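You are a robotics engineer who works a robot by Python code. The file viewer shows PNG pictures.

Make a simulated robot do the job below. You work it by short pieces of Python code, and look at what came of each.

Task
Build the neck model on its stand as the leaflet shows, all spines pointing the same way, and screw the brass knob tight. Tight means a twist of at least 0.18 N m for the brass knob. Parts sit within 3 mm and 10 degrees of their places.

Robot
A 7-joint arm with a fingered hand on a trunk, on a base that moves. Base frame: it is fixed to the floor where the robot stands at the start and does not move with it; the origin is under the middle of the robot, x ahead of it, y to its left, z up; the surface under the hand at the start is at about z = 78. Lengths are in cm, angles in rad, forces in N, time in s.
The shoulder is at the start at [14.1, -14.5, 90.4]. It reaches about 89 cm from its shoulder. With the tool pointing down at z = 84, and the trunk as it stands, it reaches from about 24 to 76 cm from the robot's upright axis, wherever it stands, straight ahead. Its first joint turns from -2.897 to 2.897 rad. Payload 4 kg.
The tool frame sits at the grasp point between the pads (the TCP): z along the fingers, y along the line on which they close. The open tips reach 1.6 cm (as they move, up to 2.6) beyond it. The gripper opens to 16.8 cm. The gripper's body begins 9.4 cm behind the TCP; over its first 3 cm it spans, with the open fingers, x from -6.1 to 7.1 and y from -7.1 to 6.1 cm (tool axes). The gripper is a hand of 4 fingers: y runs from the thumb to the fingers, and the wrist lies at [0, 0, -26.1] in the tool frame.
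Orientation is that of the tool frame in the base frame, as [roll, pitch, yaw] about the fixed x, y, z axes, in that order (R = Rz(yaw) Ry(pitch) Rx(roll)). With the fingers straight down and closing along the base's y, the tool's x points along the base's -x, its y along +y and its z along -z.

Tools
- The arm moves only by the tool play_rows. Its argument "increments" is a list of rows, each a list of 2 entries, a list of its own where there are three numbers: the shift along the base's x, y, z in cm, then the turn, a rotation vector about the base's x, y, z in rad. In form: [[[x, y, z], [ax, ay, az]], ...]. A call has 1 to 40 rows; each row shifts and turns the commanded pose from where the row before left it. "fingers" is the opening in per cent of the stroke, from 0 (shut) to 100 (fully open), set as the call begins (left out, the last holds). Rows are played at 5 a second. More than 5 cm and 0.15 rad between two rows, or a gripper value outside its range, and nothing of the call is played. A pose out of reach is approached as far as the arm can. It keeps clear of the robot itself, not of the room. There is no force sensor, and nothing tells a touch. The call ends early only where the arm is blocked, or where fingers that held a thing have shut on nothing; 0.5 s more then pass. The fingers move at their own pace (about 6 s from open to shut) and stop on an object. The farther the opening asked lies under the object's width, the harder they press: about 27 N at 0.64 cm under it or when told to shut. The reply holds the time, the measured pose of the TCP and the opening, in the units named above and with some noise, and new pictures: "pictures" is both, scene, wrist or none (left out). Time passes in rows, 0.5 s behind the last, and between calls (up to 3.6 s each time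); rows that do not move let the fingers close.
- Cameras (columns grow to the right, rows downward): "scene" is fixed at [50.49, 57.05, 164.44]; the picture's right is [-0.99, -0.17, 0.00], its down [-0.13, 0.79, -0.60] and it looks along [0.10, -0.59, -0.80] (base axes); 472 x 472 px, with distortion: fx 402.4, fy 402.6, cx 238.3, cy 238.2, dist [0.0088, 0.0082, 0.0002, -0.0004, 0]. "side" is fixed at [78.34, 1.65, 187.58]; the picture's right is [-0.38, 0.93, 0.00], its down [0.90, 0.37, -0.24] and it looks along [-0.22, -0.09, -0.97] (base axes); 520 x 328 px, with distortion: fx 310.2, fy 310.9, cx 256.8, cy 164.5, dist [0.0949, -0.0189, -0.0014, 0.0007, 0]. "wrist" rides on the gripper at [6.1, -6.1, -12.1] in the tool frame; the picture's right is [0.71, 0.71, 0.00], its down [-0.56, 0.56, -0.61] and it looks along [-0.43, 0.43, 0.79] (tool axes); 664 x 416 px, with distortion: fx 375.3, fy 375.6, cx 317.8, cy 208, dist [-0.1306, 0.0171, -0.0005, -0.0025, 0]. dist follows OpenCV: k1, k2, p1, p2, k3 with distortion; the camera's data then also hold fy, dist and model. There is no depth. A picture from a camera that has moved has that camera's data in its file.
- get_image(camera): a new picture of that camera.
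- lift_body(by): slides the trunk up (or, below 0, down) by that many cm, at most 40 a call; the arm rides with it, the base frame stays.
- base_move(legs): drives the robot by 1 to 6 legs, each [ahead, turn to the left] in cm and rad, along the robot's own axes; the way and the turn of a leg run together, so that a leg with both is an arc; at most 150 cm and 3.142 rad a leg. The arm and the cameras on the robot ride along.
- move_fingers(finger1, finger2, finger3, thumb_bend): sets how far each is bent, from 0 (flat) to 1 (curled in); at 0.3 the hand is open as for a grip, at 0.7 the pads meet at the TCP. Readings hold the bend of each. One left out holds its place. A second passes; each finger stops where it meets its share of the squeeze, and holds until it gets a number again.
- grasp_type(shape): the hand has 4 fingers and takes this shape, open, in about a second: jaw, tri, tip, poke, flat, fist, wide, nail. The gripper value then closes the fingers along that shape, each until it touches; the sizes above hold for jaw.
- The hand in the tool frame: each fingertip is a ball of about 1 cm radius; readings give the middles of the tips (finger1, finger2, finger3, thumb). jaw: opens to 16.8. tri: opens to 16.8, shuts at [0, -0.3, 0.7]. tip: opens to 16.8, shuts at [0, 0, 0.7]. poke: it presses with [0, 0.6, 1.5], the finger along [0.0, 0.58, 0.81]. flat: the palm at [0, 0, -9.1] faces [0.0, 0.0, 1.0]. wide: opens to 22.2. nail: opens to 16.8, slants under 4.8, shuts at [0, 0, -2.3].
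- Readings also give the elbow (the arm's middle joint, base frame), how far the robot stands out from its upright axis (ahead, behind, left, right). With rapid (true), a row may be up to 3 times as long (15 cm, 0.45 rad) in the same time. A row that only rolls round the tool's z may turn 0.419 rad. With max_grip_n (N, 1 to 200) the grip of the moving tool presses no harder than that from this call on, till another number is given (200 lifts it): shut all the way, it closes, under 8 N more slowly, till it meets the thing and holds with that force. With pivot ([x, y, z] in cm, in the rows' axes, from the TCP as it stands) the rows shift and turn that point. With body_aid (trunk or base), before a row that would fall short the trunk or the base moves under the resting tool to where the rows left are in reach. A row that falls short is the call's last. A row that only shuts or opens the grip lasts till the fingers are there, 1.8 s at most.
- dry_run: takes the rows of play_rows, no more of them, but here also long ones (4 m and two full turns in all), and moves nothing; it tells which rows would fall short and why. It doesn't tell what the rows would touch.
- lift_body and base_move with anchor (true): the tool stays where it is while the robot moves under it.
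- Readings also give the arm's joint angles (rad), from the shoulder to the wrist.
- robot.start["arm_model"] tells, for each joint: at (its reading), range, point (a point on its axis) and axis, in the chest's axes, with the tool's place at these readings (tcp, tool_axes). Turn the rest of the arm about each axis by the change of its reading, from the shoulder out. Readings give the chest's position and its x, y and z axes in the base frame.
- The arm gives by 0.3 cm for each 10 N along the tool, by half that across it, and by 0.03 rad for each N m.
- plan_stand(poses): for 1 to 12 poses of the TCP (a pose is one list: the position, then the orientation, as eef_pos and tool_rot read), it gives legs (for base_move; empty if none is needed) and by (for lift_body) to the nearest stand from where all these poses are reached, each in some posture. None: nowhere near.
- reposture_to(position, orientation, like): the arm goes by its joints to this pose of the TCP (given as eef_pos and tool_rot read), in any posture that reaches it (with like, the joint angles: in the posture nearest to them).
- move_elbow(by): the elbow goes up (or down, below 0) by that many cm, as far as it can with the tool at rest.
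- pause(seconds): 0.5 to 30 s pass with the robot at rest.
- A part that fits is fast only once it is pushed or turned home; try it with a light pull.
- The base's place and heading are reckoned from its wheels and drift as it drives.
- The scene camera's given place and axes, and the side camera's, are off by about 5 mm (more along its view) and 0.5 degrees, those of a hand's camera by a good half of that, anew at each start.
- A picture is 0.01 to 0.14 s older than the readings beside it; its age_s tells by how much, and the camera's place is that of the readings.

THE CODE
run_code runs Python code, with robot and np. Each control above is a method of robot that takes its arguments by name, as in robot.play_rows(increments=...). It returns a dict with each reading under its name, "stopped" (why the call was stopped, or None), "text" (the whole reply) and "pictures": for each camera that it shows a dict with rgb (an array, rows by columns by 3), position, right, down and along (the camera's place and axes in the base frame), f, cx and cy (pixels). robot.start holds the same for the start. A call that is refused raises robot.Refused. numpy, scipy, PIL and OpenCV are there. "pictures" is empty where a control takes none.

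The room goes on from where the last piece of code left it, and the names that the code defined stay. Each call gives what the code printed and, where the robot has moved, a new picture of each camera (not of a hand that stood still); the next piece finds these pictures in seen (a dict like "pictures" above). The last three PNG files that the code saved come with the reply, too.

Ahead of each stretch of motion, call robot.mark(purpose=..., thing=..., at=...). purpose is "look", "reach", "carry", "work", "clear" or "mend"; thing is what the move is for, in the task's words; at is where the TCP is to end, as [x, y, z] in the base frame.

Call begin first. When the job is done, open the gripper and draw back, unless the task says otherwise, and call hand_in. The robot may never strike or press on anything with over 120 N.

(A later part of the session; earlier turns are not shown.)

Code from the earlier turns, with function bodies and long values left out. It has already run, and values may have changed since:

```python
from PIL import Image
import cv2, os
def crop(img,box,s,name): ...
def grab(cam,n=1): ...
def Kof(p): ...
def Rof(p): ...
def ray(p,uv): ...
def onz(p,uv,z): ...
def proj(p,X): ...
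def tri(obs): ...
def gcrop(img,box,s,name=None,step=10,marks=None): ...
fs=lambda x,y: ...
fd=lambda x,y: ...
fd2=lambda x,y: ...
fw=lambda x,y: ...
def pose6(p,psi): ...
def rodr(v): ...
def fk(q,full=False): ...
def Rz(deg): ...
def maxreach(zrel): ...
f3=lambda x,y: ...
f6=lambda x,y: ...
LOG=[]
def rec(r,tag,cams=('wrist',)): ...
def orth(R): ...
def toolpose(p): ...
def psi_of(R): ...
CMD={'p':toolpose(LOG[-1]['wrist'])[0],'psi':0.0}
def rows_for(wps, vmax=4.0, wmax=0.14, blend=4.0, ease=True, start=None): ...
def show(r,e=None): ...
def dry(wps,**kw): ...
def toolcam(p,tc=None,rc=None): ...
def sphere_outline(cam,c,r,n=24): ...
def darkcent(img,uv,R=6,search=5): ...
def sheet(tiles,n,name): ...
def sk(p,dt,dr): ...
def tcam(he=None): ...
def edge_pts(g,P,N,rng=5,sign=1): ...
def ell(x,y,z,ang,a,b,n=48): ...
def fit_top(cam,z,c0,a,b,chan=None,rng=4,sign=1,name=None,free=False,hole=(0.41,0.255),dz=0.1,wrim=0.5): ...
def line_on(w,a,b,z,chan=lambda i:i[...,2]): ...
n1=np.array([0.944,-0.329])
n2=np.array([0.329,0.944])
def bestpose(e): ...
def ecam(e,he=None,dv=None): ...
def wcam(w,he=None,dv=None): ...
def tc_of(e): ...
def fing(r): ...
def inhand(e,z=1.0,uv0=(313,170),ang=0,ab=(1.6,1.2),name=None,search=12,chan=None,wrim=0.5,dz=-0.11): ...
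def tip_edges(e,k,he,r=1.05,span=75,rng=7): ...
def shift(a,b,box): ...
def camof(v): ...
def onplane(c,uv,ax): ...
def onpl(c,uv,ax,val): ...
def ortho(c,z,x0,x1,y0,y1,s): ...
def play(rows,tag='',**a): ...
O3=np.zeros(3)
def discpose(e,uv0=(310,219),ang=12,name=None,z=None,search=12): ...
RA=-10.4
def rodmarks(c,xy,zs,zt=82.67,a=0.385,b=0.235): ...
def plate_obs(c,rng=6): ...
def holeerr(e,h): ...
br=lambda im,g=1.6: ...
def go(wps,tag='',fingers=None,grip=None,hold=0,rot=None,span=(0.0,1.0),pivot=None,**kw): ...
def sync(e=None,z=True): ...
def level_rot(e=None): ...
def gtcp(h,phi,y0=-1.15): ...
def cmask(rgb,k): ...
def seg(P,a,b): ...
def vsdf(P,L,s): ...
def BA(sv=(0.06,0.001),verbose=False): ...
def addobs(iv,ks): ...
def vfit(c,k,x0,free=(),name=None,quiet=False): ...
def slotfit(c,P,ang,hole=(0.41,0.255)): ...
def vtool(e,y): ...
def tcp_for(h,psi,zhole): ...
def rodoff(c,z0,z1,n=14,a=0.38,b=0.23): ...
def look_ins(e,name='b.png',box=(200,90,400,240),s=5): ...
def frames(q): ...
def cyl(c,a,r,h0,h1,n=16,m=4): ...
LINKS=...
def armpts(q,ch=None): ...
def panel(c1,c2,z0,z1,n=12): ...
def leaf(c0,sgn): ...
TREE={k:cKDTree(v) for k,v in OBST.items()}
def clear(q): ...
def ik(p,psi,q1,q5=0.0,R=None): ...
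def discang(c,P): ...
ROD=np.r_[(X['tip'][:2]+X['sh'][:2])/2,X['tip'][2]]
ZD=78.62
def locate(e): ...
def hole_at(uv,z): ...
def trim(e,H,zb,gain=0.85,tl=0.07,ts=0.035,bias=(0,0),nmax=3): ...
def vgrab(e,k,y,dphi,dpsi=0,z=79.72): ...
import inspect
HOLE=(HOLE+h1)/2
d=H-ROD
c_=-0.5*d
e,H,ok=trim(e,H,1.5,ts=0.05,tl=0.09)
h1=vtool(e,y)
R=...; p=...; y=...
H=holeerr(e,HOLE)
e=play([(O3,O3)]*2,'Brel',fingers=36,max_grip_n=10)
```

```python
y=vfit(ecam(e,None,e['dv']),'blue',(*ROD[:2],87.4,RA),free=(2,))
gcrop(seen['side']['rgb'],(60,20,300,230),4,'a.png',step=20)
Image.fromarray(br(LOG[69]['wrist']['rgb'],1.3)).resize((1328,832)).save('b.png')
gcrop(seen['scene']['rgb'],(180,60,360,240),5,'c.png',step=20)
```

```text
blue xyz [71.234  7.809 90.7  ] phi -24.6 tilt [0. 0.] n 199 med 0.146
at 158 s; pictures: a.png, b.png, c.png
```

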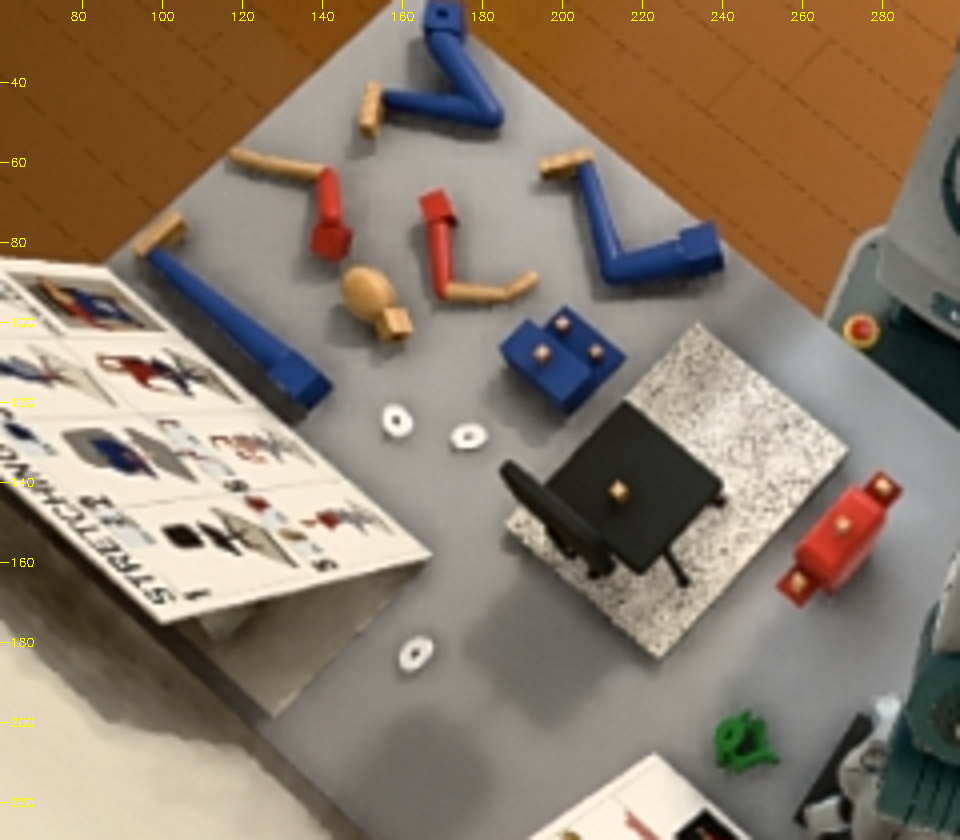

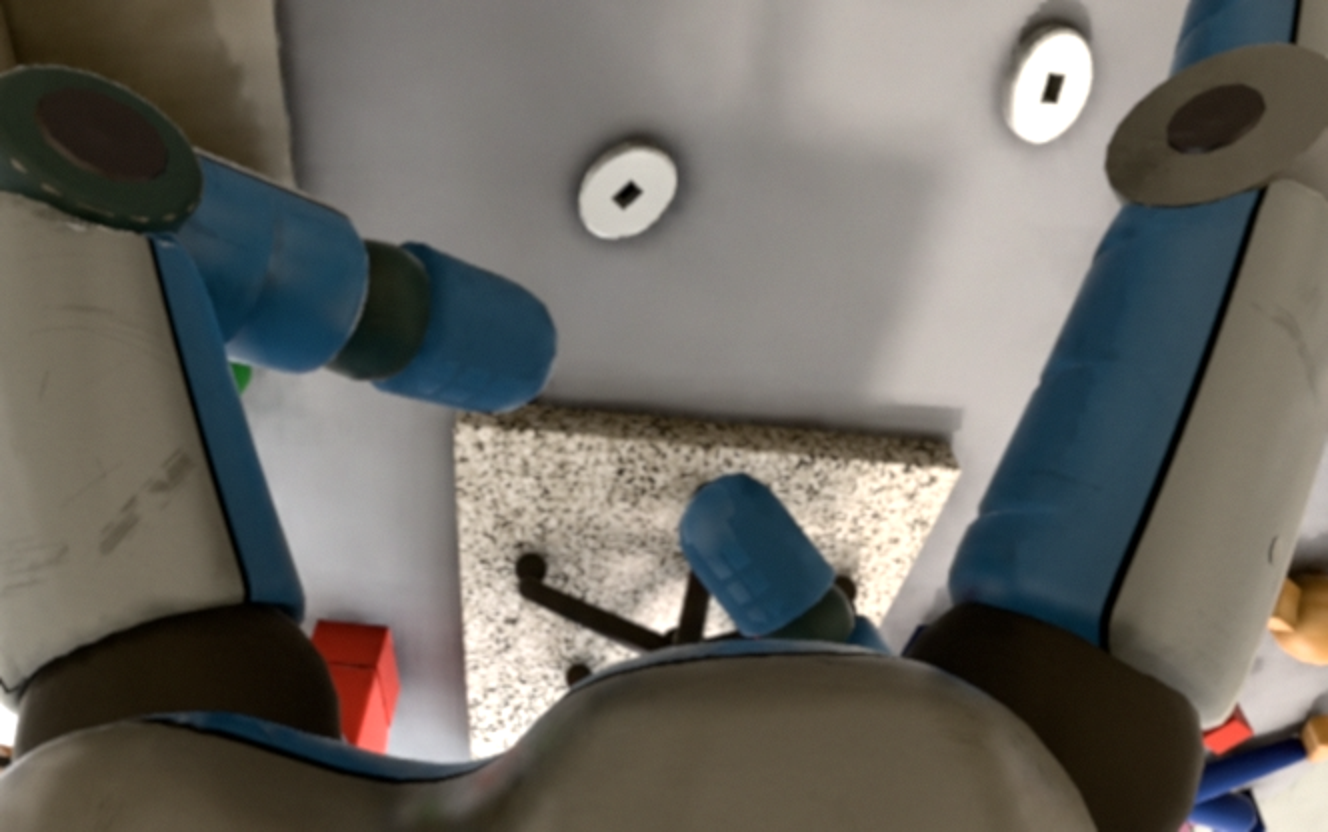

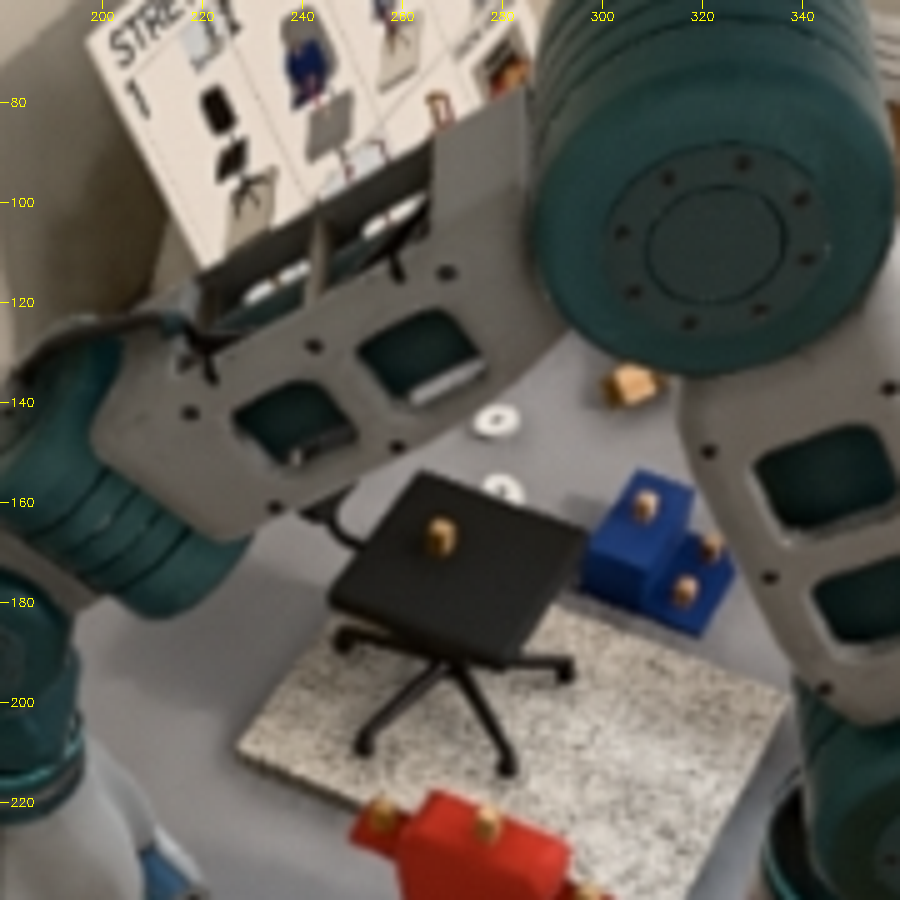

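```python
for i in list(range(4,46))+list(range(65,80)):
    r=LOG[i]['r']; print(i,LOG[i]['tag'],end=' '); fing(r)
print(LOG[-1]['r']['text'])
```

```text
z 81.92 None
13 back t=25.4 nail w 5.29 [0.06, 0.63, 0.06, 0.45] [[12.21, -0.02, -1.09], [-0.04, 3.3, -1.91], [-12.29, -0.02, -1.23], [0.07, -3.41, -1.58]] z 81.66 None
14 jaw t=26.5 jaw w 16.71 [0.29, 0.31, 0.29, 0.3] [[9.37, -0.06, 0.69], [-0.01, 9.15, 0.65], [-9.53, -0.02, 0.66], [-0.03, -9.16, 0.85]] z 81.66 None
15 d1pre t=30.0 jaw w 4.06 [0.6, 0.6, 0.6, 0.6] [[2.87, 0.1, 0.66], [0.08, 3.04, 0.66], [-2.97, 0.03, 0.69], [0.01, -3.05, 0.6]] z 80.67 None
16 d1touch2 t=30.8 jaw w 4.09 [0.61, 0.6, 0.6, 0.6] [[2.87, 0.1, 0.66], [0.01, 2.85, 0.8], [-2.97, 0.03, 0.69], [0.03, -2.86, 0.64]] z 79.76 None
17 d1grip2 t=33.0 jaw w 2.42 [0.64, 0.66, 0.64, 0.64] [[2.35, -0.02, 0.6], [0.03, 1.8, 0.58], [-2.32, 0.03, 0.61], [0.01, -1.92, 0.59]] z 79.87 None
18 d1lift2 t=33.9 jaw w 2.05 [0.67, 0.69, 0.68, 0.65] [[1.53, 0.01, 0.43], [0.0, 1.26, 0.39], [-1.66, -0.05, 0.43], [0.02, -1.61, 0.53]] z 80.87 None
19 d1open3 t=35.3 jaw w 3.88 [0.61, 0.6, 0.6, 0.61] [[2.85, 0.02, 0.75], [0.02, 3.01, 0.66], [-2.9, 0.01, 0.69], [-0.02, -2.98, 0.73]] z 80.8 None
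20 d1touch3 t=36.3 jaw w 4.03 [0.61, 0.6, 0.61, 0.6] [[2.85, 0.02, 0.75], [0.02, 3.01, 0.66], [-2.9, 0.01, 0.69], [-0.02, -2.98, 0.73]] z 79.8 None
21 d1grip3 t=38.3 jaw w 2.69 [0.64, 0.67, 0.64, 0.64] [[2.35, 0.01, 0.5], [0.02, 1.7, 0.53], [-2.16, -0.05, 0.67], [0.02, -2.03, 0.46]] z 79.62 None
22 d1lift3 t=39.4 jaw w 2.29 [0.67, 0.7, 0.68, 0.65] [[1.77, 0.05, 0.42], [-0.1, 1.19, 0.35], [-1.53, 0.04, 0.33], [-0.04, -1.52, 0.4]] z 80.22 None
23 d1open4 t=40.5 jaw w 3.91 [0.6, 0.61, 0.61, 0.61] [[2.98, 0.01, 0.74], [-0.02, 2.88, 0.7], [-2.95, -0.03, 0.68], [0.01, -3.0, 0.62]] z 80.18 None
24 d1down4 t=41.2 jaw w 3.93 [0.6, 0.6, 0.6, 0.61] [[2.98, 0.01, 0.74], [-0.02, 2.88, 0.7], [-2.95, -0.03, 0.68], [0.01, -3.0, 0.62]] z 79.65 None
25 d1grip4 t=42.7 jaw w 2.13 [0.64, 0.66, 0.64, 0.65] [[2.19, 0.0, 0.58], [-0.03, 1.74, 0.62], [-2.24, 0.1, 0.67], [0.08, -1.93, 0.66]] z 79.68 None
26 w t=43.3 jaw w 2.13 [0.64, 0.66, 0.64, 0.65] [[2.22, -0.04, 0.66], [-0.03, 1.74, 0.62], [-2.24, 0.1, 0.67], [-0.07, -1.94, 0.72]] z 79.68 None
27 w t=43.9 jaw w 2.13 [0.64, 0.66, 0.64, 0.65] [[2.22, -0.04, 0.66], [-0.03, 1.74, 0.62], [-2.24, 0.1, 0.67], [-0.07, -1.94, 0.72]] z 79.68 None
28 w t=44.5 jaw w 2.13 [0.64, 0.66, 0.64, 0.65] [[2.22, -0.04, 0.66], [-0.03, 1.74, 0.62], [-2.24, 0.1, 0.67], [-0.07, -1.94, 0.72]] z 79.68 None
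29 d1lift4 t=45.5 jaw w 1.96 [0.68, 0.7, 0.68, 0.66] [[1.57, 0.03, 0.33], [-0.09, 1.26, 0.44], [-1.6, 0.05, 0.4], [0.01, -1.33, 0.41]] z 80.12 None
30 d1up5 t=46.4 jaw w 6.55 [0.54, 0.54, 0.54, 0.54] [[4.28, -0.05, 0.71], [-0.08, 4.25, 0.65], [-4.29, -0.02, 0.74], [0.08, -4.28, 0.73]] z 81.48 None
31 nail t=47.3 nail w 16.73 [0.12, 0.31, 0.11, 0.3] [[11.74, 0.01, -0.66], [0.04, 9.24, 0.62], [-11.86, 0.04, -0.65], [-0.01, -9.28, 0.59]] z 81.48 None
32 d1nail5 t=49.6 nail w 3.56 [0.06, 0.67, 0.05, 0.45] [[12.18, -0.03, -1.15], [0.0, 2.85, -2.31], [-12.32, -0.04, -1.24], [-0.02, -2.69, -2.42]] z 80.78 None
33 d1nailtouch t=51.1 nail w 3.71 [0.05, 0.68, 0.05, 0.45] [[12.41, 0.01, -1.28], [-0.05, 2.81, -2.41], [-12.42, -0.05, -1.16], [-0.02, -2.69, -2.42]] z 76.56 None
34 d1nailgrip t=52.1 nail w 2.29 [0.06, 0.73, 0.07, 0.5] [[12.25, -0.03, -1.15], [-0.06, 1.96, -2.53], [-12.23, 0.01, -1.05], [0.0, -1.87, -2.46]] z 76.6 None
35 d1naillift t=53.0 nail w 1.92 [0.22, 0.74, 0.19, 0.52] [[10.38, 0.0, 0.21], [0.03, 1.91, -2.58], [-10.81, 0.04, -0.05], [0.01, -1.74, -2.46]] z 78.01 None
36 d1open6 t=56.9 nail w 3.72 [0.05, 0.68, 0.05, 0.45] [[12.33, 0.02, -1.17], [0.06, 2.78, -2.32], [-12.43, -0.02, -1.31], [0.01, -2.8, -2.36]] z 78.51 None
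37 d1nailtouch6 t=58.1 nail w 3.74 [0.05, 0.68, 0.05, 0.45] [[12.33, 0.02, -1.17], [-0.01, 2.9, -2.41], [-12.43, -0.02, -1.31], [-0.05, -2.8, -2.33]] z 76.62 None
38 d1al6 t=59.8 nail w 3.74 [0.05, 0.68, 0.02, 0.45] [[12.33, 0.02, -1.17], [-0.01, 2.9, -2.41], [-12.52, 0.01, -1.37], [-0.05, -2.8, -2.33]] z 76.72 None
39 d1al6b t=60.4 nail w 3.65 [0.05, 0.69, 0.06, 0.45] [[12.33, 0.02, -1.17], [0.04, 2.71, -2.36], [-12.29, -0.04, -1.2], [-0.05, -2.8, -2.33]] z 76.76 None
40 d1grip6 t=61.9 nail w 2.38 [0.11, 0.73, 0.06, 0.49] [[11.69, 0.0, -0.67], [0.0, 2.02, -2.57], [-12.25, 0.07, -1.05], [0.07, -2.02, -2.62]] z 76.48 None
41 w t=62.7 nail w 2.37 [0.16, 0.73, 0.08, 0.49] [[11.05, 0.04, -0.29], [0.0, 2.02, -2.57], [-12.06, 0.02, -0.96], [0.07, -2.02, -2.62]] z 76.48 None
42 d1lift6 t=64.0 nail w 2.33 [0.16, 0.73, 0.11, 0.49] [[11.05, 0.04, -0.29], [-0.1, 1.99, -2.47], [-11.73, 0.03, -0.64], [-0.01, -2.09, -2.49]] z 76.93 None
43 w t=64.8 nail w 2.23 [0.16, 0.73, 0.13, 0.5] [[11.05, 0.04, -0.29], [0.04, 2.05, -2.43], [-11.54, -0.04, -0.61], [-0.03, -2.02, -2.39]] z 77.03 None
44 w t=65.6 nail w 2.23 [0.16, 0.73, 0.13, 0.5] [[11.05, 0.04, -0.29], [0.04, 2.05, -2.43], [-11.54, -0.04, -0.61], [-0.03, -2.02, -2.39]] z 77.04 None
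45 d1lift6b t=67.1 nail w 2.23 [0.16, 0.73, 0.15, 0.5] [[11.05, 0.04, -0.29], [0.04, 2.05, -2.43], [-11.14, 0.07, -0.28], [-0.03, -2.02, -2.39]] z 79.93 None
65 Pup t=102.7 wide w 6.02 [0.56, 0.56, 0.56, 0.56] [[4.02, 0.02, 0.57], [0.02, 3.87, 0.57], [-3.9, -0.03, 0.71], [-0.02, -3.87, 0.76]] z 100.64 None
66 nail t=103.6 nail w 16.57 [0.1, 0.31, 0.13, 0.31] [[11.76, -0.02, -0.76], [-0.01, 9.2, 0.72], [-11.49, 0.04, -0.59], [0.0, -9.3, 0.75]] z 100.63 None
67 d2above t=109.1 nail w 3.81 [0.05, 0.68, 0.04, 0.45] [[12.38, -0.03, -1.38], [0.13, 2.79, -2.33], [-12.4, -0.01, -1.31], [0.02, -2.75, -2.39]] z 99.89 None
68 flat t=110.3 fingers w 11.56 [0.0, 0.68, 0.0, 0.45] [[12.77, -0.04, -1.57], [0.13, 2.79, -2.33], [-12.87, 0.02, -1.81], [0.02, -2.75, -2.39]] z 99.92 None
69 d2mid t=111.9 fingers w 11.57 [0.0, 0.68, 0.0, 0.45] [[12.77, -0.04, -1.57], [0.13, 2.79, -2.33], [-13.0, 0.03, -1.84], [0.02, -2.75, -2.39]] z 87.99 None
70 d2near t=113.6 fingers w 11.57 [0.0, 0.68, 0.0, 0.45] [[12.77, -0.04, -1.57], [0.13, 2.79, -2.33], [-13.0, 0.03, -1.84], [0.02, -2.75, -2.39]] z 80.31 None
71 d2down t=115.1 fingers w 11.9 [0.0, 0.68, 0.0, 0.45] [[13.06, -0.02, -2.01], [0.13, 2.79, -2.33], [-13.18, -0.04, -2.13], [0.02, -2.75, -2.39]] z 76.86 None
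72 d2f2 t=116.0 fingers w 11.95 [0.0, 0.69, 0.0, 0.45] [[13.06, -0.02, -2.01], [-0.01, 2.75, -2.46], [-13.18, -0.04, -2.13], [0.02, -2.75, -2.39]] z 76.84 None
73 d2touch t=117.3 nail w 3.6 [0.0, 0.68, 0.0, 0.45] [[12.97, -0.02, -1.78], [-0.01, 2.75, -2.46], [-13.01, -0.04, -1.89], [0.07, -2.71, -2.44]] z 76.88 None
74 d2touch2 t=118.2 nail w 3.6 [0.0, 0.68, 0.0, 0.45] [[12.76, -0.06, -1.66], [-0.01, 2.75, -2.46], [-12.94, 0.04, -1.77], [0.07, -2.71, -2.44]] z 76.85 None
75 flat t=119.1 fingers w 11.99 [0.0, 0.69, 0.0, 0.45] [[13.2, 0.05, -2.23], [-0.01, 2.75, -2.46], [-13.07, 0.03, -1.97], [0.07, -2.71, -2.44]] z 76.64 None
76 d2pinch t=121.6 fingers w 11.99 [0.0, 0.7, 0.0, 0.45] [[13.2, 0.05, -2.23], [-0.05, 2.64, -2.34], [-13.07, 0.03, -1.97], [0.08, -2.6, -2.41]] z 76.65 None
77 d2grip t=122.7 nail w 2.2 [0.0, 0.73, 0.0, 0.5] [[13.12, -0.02, -1.94], [0.0, 2.09, -2.38], [-13.18, 0.04, -2.09], [0.06, -2.06, -2.42]] z 76.71 None
78 d2lift t=124.9 nail w 2.1 [0.06, 0.73, 0.06, 0.5] [[12.26, -0.01, -1.14], [0.02, 1.99, -2.23], [-12.4, -0.03, -1.17], [0.0, -1.95, -2.4]] z 77.64 None
79 d2lift2 t=126.5 nail w 2.04 [0.16, 0.73, 0.16, 0.51] [[11.1, 0.02, -0.22], [0.02, 1.99, -2.23], [-11.2, -0.01, -0.36], [0.0, -1.95, -2.4]] z 80.44 None
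time: 158.2
eef_pos: [68.88, 7.91, 88.43]
tool_rot: [-3.14, -0.002, -0.968]
grip_width: 6.08
shape: jaw
bend: [0.55, 0.55, 0.56, 0.55]
fingertips: [[4.01, -0.01, 0.74], [-0.01, 4.07, 0.57], [-4.0, 0.01, 0.63], [0.01, -4.03, 0.67]]
joint angles: [-0.284, 0.197, 0.38, 2.009, 0.0, 0.749, 2.627]
elbow: [46.47, 5.82, 132.95]
joints allow a turn about the tool's z of: [0.524, -5.934]
trunk travel left (down, up): [-58.3, 0.7]
robot x, y, heading: [11.94, 0.21, -0.001]
stands out: [68.5, 25.5, 26.7, 26.7]
chest position: [11.81, 0.06, 109.93]
chest axes: [[1.0, 0.0009, 0.0], [-0.0009, 1.0, -0.0001], [0.0, 0.0001, 1.0]]
at 158 s; pictures: none, as the robot has not moved
```

```python
for i in list(range(3,14)):
    r=LOG[i]['r']; print(i,LOG[i]['tag'],end=' '); fing(r)
print([k for k in LOG[77].keys()])
print(TREE.keys(), {k:(i,len(P)) for k,(i,P) in LINKS.items()})
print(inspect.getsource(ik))
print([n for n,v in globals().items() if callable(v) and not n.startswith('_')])
Image.fromarray(np.vstack([np.hstack([br(LOG[i]['wrist']['rgb'],1.3) for i in (10,12)]),np.hstack([br(LOG[i]['wrist']['rgb'],1.3) for i in (67,77)])])).save('a.png')
```

```text
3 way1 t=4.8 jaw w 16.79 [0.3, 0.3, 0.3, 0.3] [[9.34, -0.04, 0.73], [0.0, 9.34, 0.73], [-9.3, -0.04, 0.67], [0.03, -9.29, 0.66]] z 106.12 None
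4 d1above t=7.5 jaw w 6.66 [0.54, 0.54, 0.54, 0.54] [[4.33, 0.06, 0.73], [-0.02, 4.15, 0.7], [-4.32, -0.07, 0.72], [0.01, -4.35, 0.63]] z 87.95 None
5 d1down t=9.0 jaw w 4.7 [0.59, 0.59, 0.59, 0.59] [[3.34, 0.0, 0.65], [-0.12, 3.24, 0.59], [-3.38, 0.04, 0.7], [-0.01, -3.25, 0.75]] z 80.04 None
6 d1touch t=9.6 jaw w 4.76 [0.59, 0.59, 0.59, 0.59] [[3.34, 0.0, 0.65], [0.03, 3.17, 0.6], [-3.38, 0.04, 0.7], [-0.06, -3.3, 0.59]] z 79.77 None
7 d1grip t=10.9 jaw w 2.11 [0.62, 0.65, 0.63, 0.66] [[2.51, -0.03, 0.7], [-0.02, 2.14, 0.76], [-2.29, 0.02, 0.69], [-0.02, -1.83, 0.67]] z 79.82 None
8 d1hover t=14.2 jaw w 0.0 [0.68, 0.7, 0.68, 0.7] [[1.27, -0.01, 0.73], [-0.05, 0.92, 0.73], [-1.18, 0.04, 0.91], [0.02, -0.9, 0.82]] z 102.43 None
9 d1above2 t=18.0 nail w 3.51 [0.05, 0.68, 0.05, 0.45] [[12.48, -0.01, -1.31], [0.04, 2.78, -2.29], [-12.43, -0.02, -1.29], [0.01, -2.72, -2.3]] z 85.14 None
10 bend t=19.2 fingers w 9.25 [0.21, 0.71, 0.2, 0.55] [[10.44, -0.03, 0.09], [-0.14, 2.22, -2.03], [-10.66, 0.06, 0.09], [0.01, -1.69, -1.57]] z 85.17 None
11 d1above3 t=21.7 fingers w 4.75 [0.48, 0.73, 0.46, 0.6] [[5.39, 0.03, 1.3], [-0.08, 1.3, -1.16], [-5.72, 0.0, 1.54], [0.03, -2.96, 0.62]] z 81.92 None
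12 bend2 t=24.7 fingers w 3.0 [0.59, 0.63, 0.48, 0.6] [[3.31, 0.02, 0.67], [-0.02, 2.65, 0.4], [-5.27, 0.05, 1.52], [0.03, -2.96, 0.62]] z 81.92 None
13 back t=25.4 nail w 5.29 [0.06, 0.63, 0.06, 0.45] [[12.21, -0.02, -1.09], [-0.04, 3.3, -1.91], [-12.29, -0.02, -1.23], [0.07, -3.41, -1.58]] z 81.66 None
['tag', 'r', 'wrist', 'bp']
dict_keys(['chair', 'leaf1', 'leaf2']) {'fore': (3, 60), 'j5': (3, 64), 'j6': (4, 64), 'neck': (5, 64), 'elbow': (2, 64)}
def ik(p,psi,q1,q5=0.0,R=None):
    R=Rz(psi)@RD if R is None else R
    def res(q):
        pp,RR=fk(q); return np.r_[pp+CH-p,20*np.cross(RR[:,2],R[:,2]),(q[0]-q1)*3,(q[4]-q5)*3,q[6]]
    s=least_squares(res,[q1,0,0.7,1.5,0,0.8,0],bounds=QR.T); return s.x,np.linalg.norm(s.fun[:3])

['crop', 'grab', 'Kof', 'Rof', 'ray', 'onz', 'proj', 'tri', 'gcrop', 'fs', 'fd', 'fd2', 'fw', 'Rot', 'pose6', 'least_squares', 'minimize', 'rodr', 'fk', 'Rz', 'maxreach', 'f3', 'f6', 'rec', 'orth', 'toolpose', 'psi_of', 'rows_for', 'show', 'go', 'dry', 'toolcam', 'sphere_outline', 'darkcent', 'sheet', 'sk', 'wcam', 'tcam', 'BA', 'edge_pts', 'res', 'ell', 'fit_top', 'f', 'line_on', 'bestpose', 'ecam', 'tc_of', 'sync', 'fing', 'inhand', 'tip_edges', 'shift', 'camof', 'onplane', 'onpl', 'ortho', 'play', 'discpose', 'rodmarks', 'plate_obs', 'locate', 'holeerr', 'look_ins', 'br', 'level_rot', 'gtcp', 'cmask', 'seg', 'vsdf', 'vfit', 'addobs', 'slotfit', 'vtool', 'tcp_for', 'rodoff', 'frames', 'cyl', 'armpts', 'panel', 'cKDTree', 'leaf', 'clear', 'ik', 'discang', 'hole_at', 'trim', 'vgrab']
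at 158 s; pictures: a.png
```

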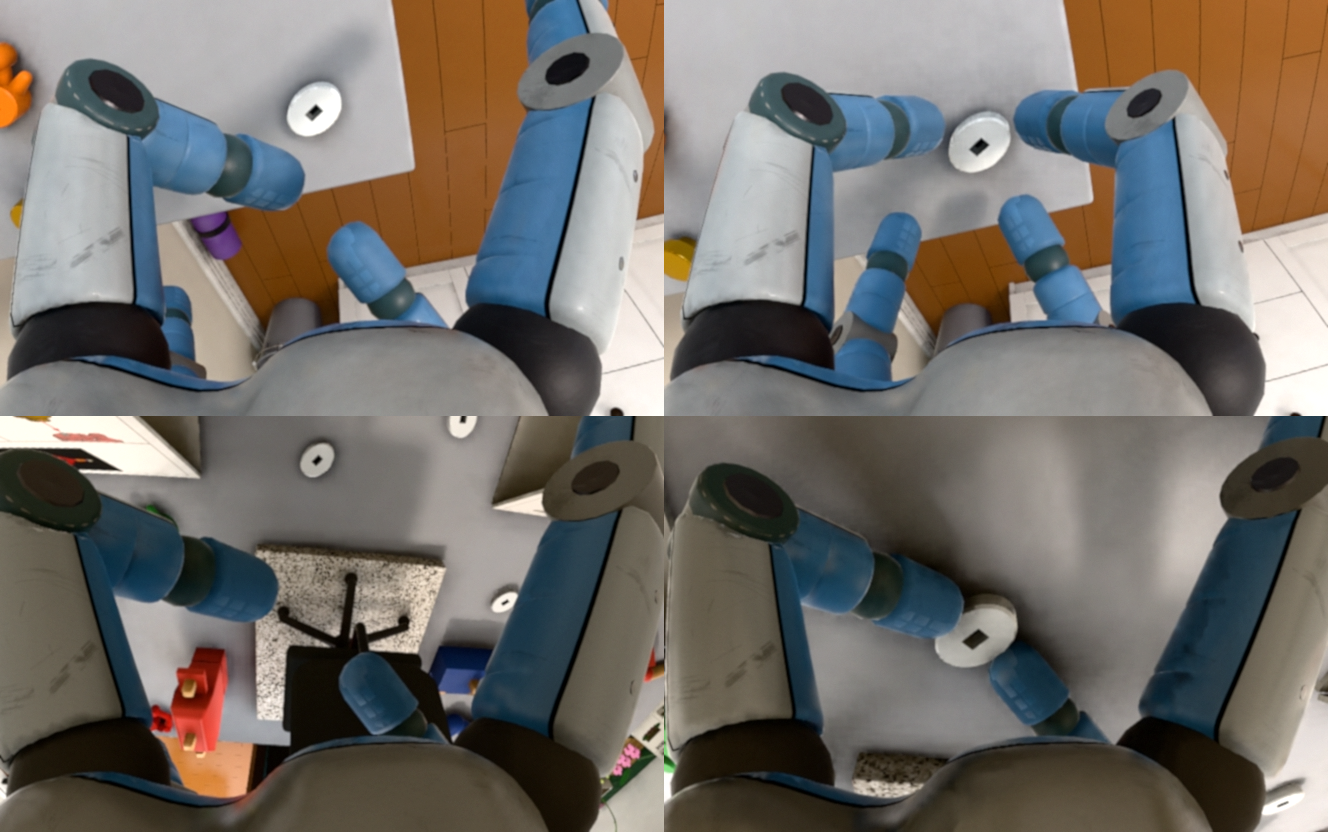

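```python
gcrop(seen['scene']['rgb'],(0,280,200,472),5,'a.png',step=20)
gcrop(br(seen['scene']['rgb'],1.4),(120,170,240,320),7,'b.png',step=10,marks=proj(camof('scene'),[LOG[-1]['wrist']['position'],bestpose(LOG[-1])[0]]))
gcrop(br(seen['side']['rgb'],1.4),(80,140,220,270),7,'c.png',step=10)
```

```text
at 158 s; pictures: a.png, b.png, c.png
```

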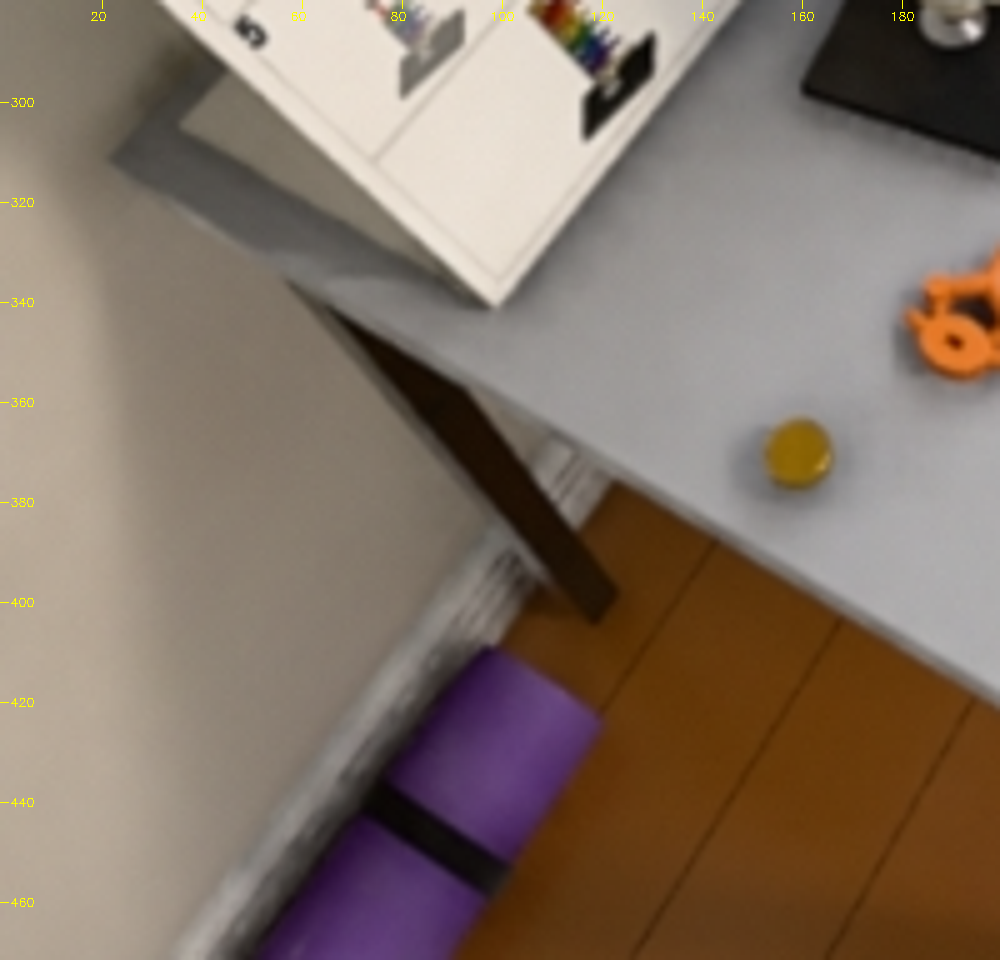

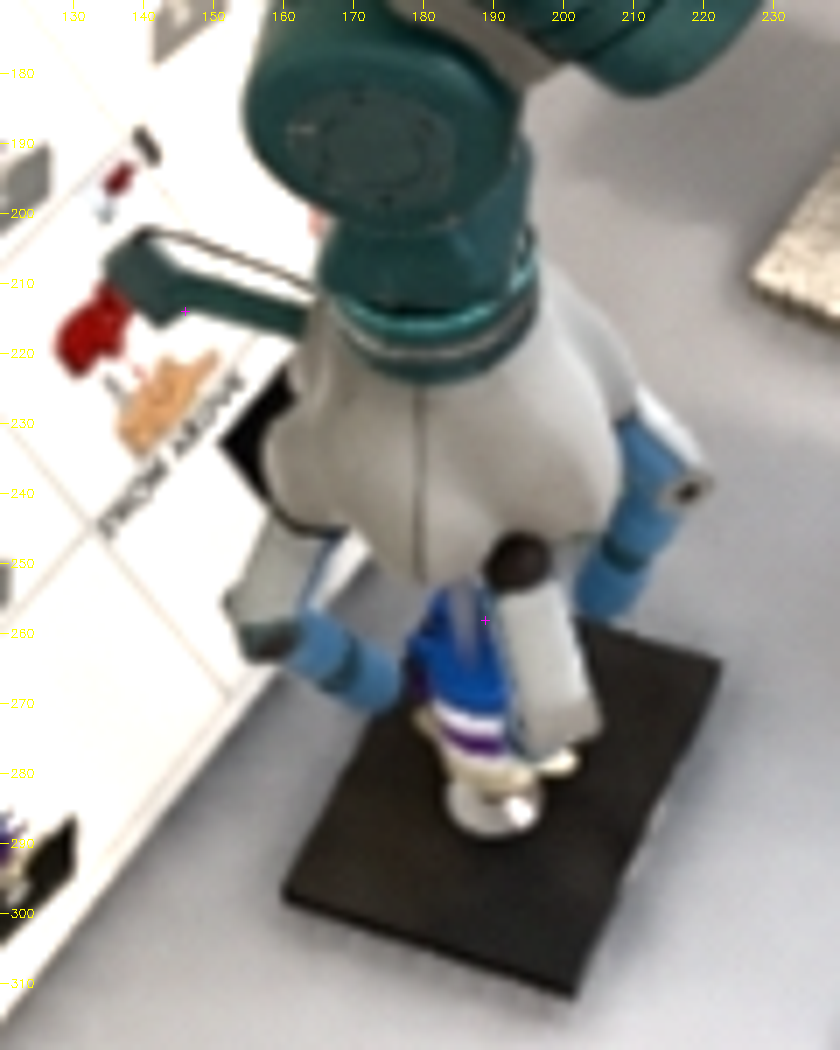

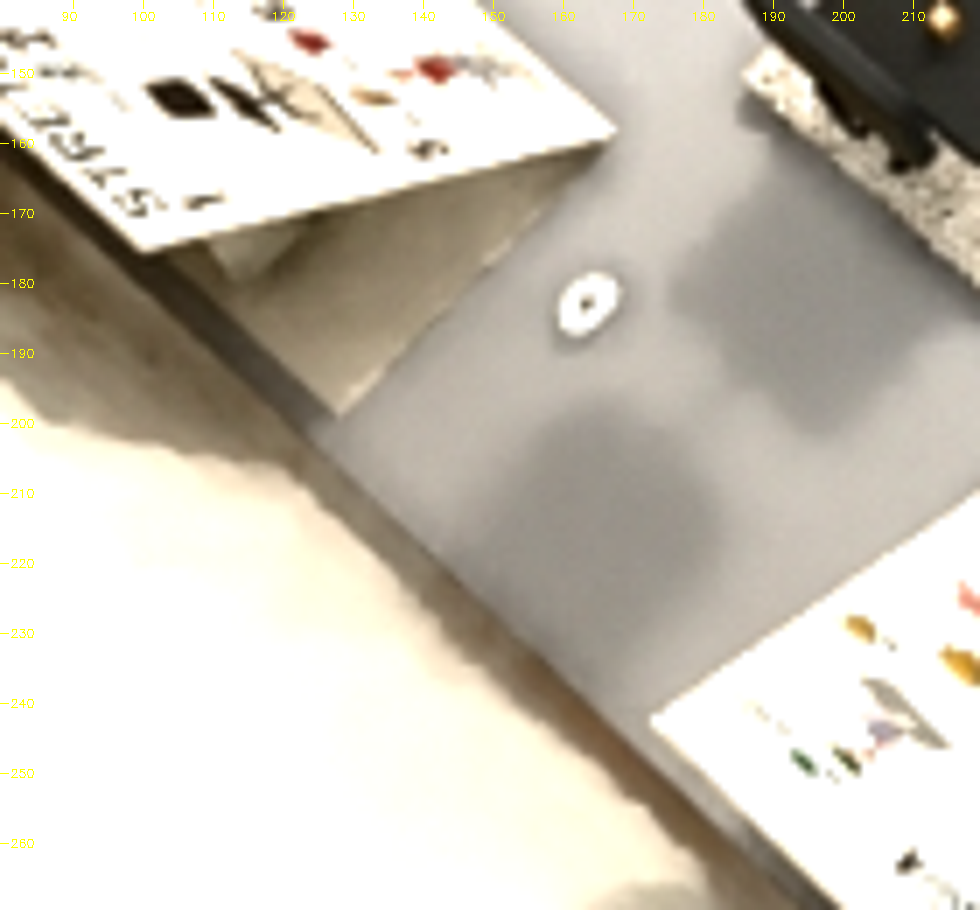

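```python
cs=camof('scene'); cd=camof('side')
n1=np.array(n1); n2=np.array(n2); print(n1,n2)
def T(p): p=np.atleast_2d(p); return np.round(np.c_[p[:,:2]@n1[:2],p[:,:2]@n2[:2]],2)
def B(a,b): return a*n1[:2]+b*n2[:2]
print('skirting foot',T(onz(cs,[[123,376],[115,386],[100,408],[106,399.5]],0)))
print('leg foot',T(onz(cs,[[119,404.5],[123.5,398.5]],0)))
print('table corner',T(onz(cs,[[21.5,311.5]],77.8)))
print('table far edge side',T(onz(cd,[[122,201],[145,222],[170,245],[100,180]],77.8)))
print('leaf2 corner, base corner',T(onz(cd,[[167.5,158],[127.5,199.3]],77.9)))
print('plate corner',T(onz(cd,[[185.5,150.3]],78.8)))
print('d3',T(onz(cd,[[163.5,183]],ZD)))
e=LOG[69]; P,f=discpose(e,(526,44),-19,z=ZD,name='a.png'); print(T(f[:2]),f)
e=LOG[67]; c=ecam(e); print('leaf2 corner w',T(onz(c,[[494,91]],77.8)),'base edge',T(onz(c,[[517,5]],77.9)),'plate',T(onz(c,[[445,150],[256,133]],78.8)),'leaf1',T(onz(c,[[201,61]],77.8)))
gcrop(br(e['wrist']['rgb'],1.3),(380,0,600,260),4,'b.png',step=20)
```

```text
[ 0.944 -0.329] [0.329 0.944]
skirting foot [[93.73 44.59]
 [94.04 49.26]
 [93.81 58.55]
 [93.83 55.  ]]
leg foot [[88.2  54.07]
 [88.07 51.47]]
table corner [[93.37 56.07]]
table far edge side [[ 93.5  -16.92]
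 [ 93.4   -5.77]
 [ 93.28   6.08]
 [ 93.31 -28.03]]
leaf2 corner, base corner [[ 72.32 -16.11]
 [ 91.86 -15.9 ]]
plate corner [[ 66.04 -12.93]]
d3 [[ 79.72 -10.43]]
disc base [ 71.81 -36.17  78.64] ang -13.4 tool [11.06  6.12  9.36] aspect 1.338 err 0.0036 uv [525.91  43.98]
[[ 79.69 -10.53]] [ 71.80805585 -36.17654223 -13.40081827   1.61027876   1.20323259   0.40451624   0.2453771    0.09903807]
leaf2 corner w [[ 72.34 -16.31]] base edge [[ 80.23 -15.72]] plate [[ 65.96 -12.86]
 [ 65.96   6.21]] leaf1 [[72.32 11.36]]
at 158 s; pictures: a.png, b.png
```

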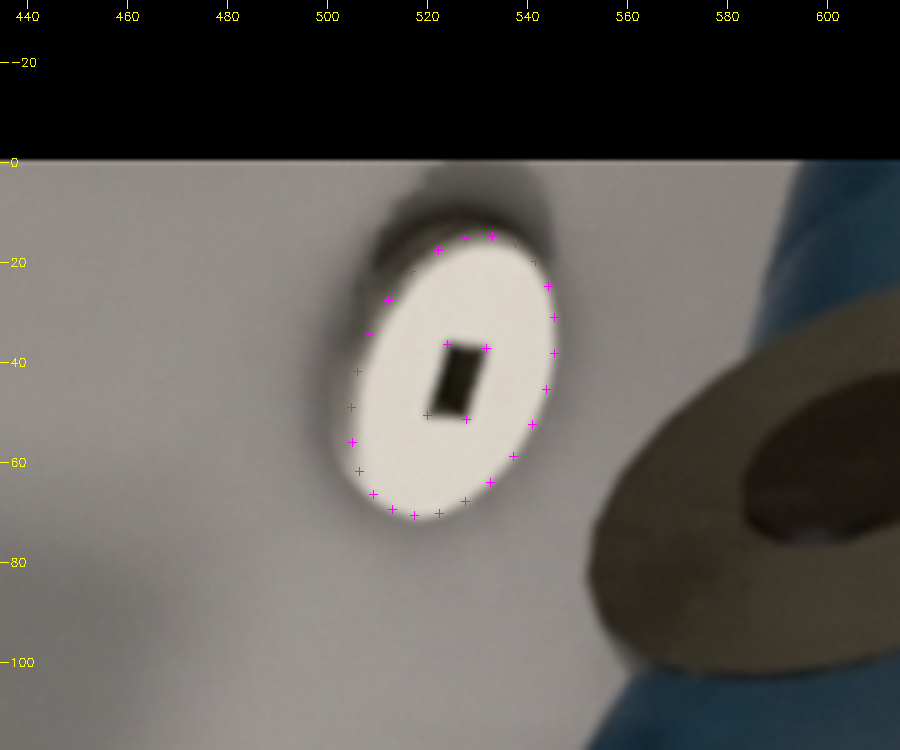

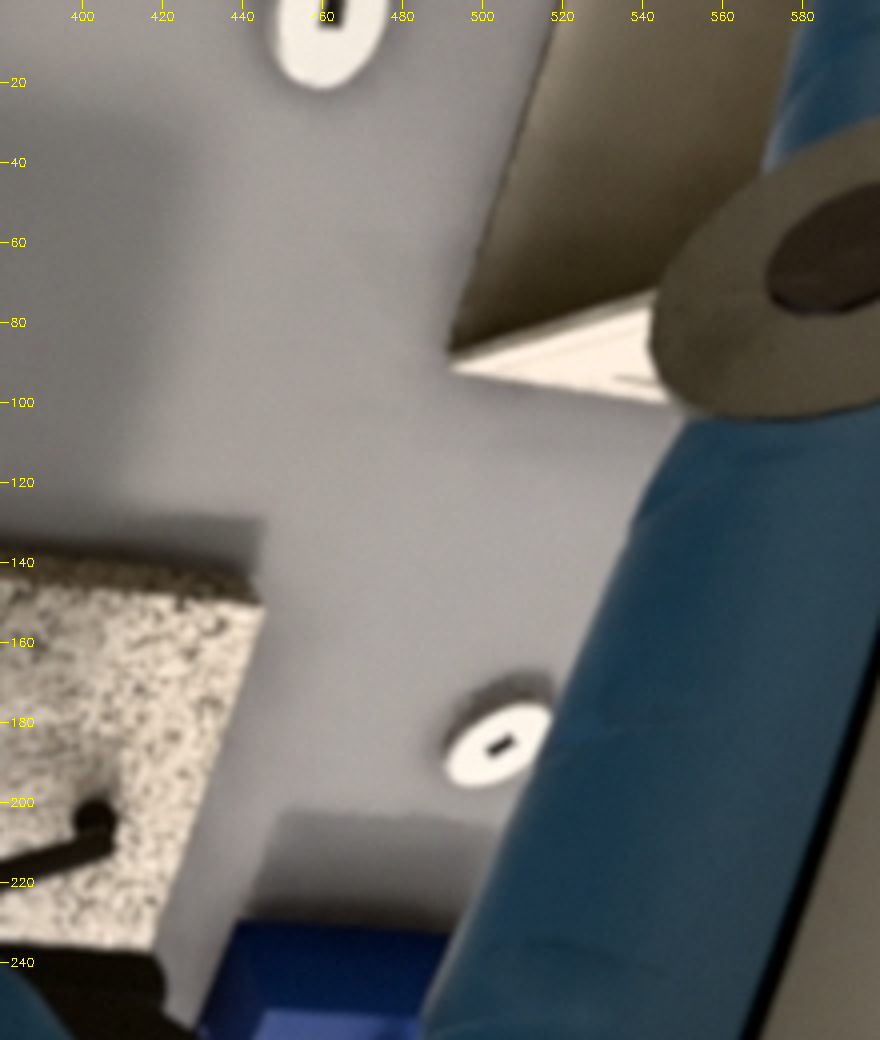

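```python
for i in (33,34,35,36,37,39,40,45,75,77,79):
    e=LOG[i]; p,R=bestpose(e); ps=psi_of(R)
    z=ZD if i not in(45,79) else p[2]+2.05
    uv0=(311,221)
    if i in(35,36): uv0=proj(ecam(e),np.r_[p[:2],ZD]).ravel()
    print(i,e['tag'],'psi %.1f'%ps,end=' ')
    try: discpose(e,uv0,ps,z=z)
    except Exception as ex: print(ex)
c=tcam()
def onx(uv,x): d=ray(c,uv)[0]; return c['position']+d*(x-c['position'][0])/d[0]
print('hub',onx((35,50),1.25),'dip',onx((195,152),0.0),'base',onx((70,352),0))
Image.fromarray(np.vstack([np.hstack([cv2.resize(br(LOG[i]['wrist']['rgb'],1.2)[140:300,220:400],None,fx=2.5,fy=2.5,interpolation=cv2.INTER_CUBIC) for i in ii]) for ii in((33,34,35),(39,40,45),(75,77,79))])).save('a.png')
print(T(onz(cd,[[114,181],[108,173],[125,171]],78.0)))
P=TREE['chair'].data; Q=np.c_[T(P),P[:,2]]; print(Q.min(0),Q.max(0))
```

```text
33 d1nailtouch psi 14.8 disc base [51.51 35.76 78.68] ang 12.2 tool [ 0.04 -0.07 -2.12] aspect 1.332 err 0.0019 uv [310.45 219.67]
34 d1nailgrip psi 14.8 disc base [51.37 36.07 78.68] ang 13.0 tool [ 0.19  0.08 -2.22] aspect 1.337 err 0.0026 uv [316.57 221.68]
35 d1naillift psi 15.2 disc base [50.73 35.44 78.89] ang 9.1 tool [ 1.03 -0.29 -0.89] aspect 1.324 err 0.0030 uv [325.97 178.9 ]
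36 d1open6 psi 24.3 disc base [50.56 35.41 78.6 ] ang 11.8 tool [-0.09  0.1  -0.16] aspect 1.318 err 0.0039 uv [312.02 191.63]
37 d1nailtouch6 psi 24.6 disc base [50.63 35.37 78.65] ang 11.9 tool [ 0.2   0.01 -2.09] aspect 1.312 err 0.0026 uv [315.52 217.92]
39 d1al6b psi 12.3 disc base [50.55 35.35 78.73] ang 12.3 tool [-0.04 -0.07 -2.08] aspect 1.333 err 0.0020 uv [308.95 220.18]
40 d1grip6 psi 12.2 disc base [50.59 35.51 78.68] ang 13.3 tool [-0.06  0.02 -2.27] aspect 1.342 err 0.0024 uv [310.15 225.6 ]
45 d1lift6b psi 12.3 disc base [50.55 35.31 81.97] ang 12.6 tool [-0.03 -0.02 -2.14] aspect 1.344 err 0.0022 uv [310.08 221.97]
75 flat psi 121.6 disc base [ 71.06 -23.62  78.75] ang 121.2 tool [ 0.05  0.01 -2.11] aspect 1.338 err 0.0016 uv [312.41 220.86]
77 d2grip psi 121.6 disc base [ 71.1  -23.67  78.8 ] ang 121.4 tool [-0.03  0.02 -2.17] aspect 1.348 err 0.0024 uv [310.96 223.15]
79 d2lift2 psi 121.5 disc base [ 70.82 -23.62  82.32] ang 120.0 tool [-0.16  0.18 -1.89] aspect 1.393 err 0.0033 uv [311.76 222.59]
hub [ 1.25       -8.3204981  -5.30405481] dip [ 0.         -4.52523937 -2.93292769] base [ 0.         -4.89566329 -9.28111223]
[[ 90.42 -24.08]
 [ 89.8  -27.75]
 [ 85.48 -23.88]]
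[64.48 -7.91 93.  ] [ 64.5    2.36 101.7 ]
at 158 s; pictures: a.png
```

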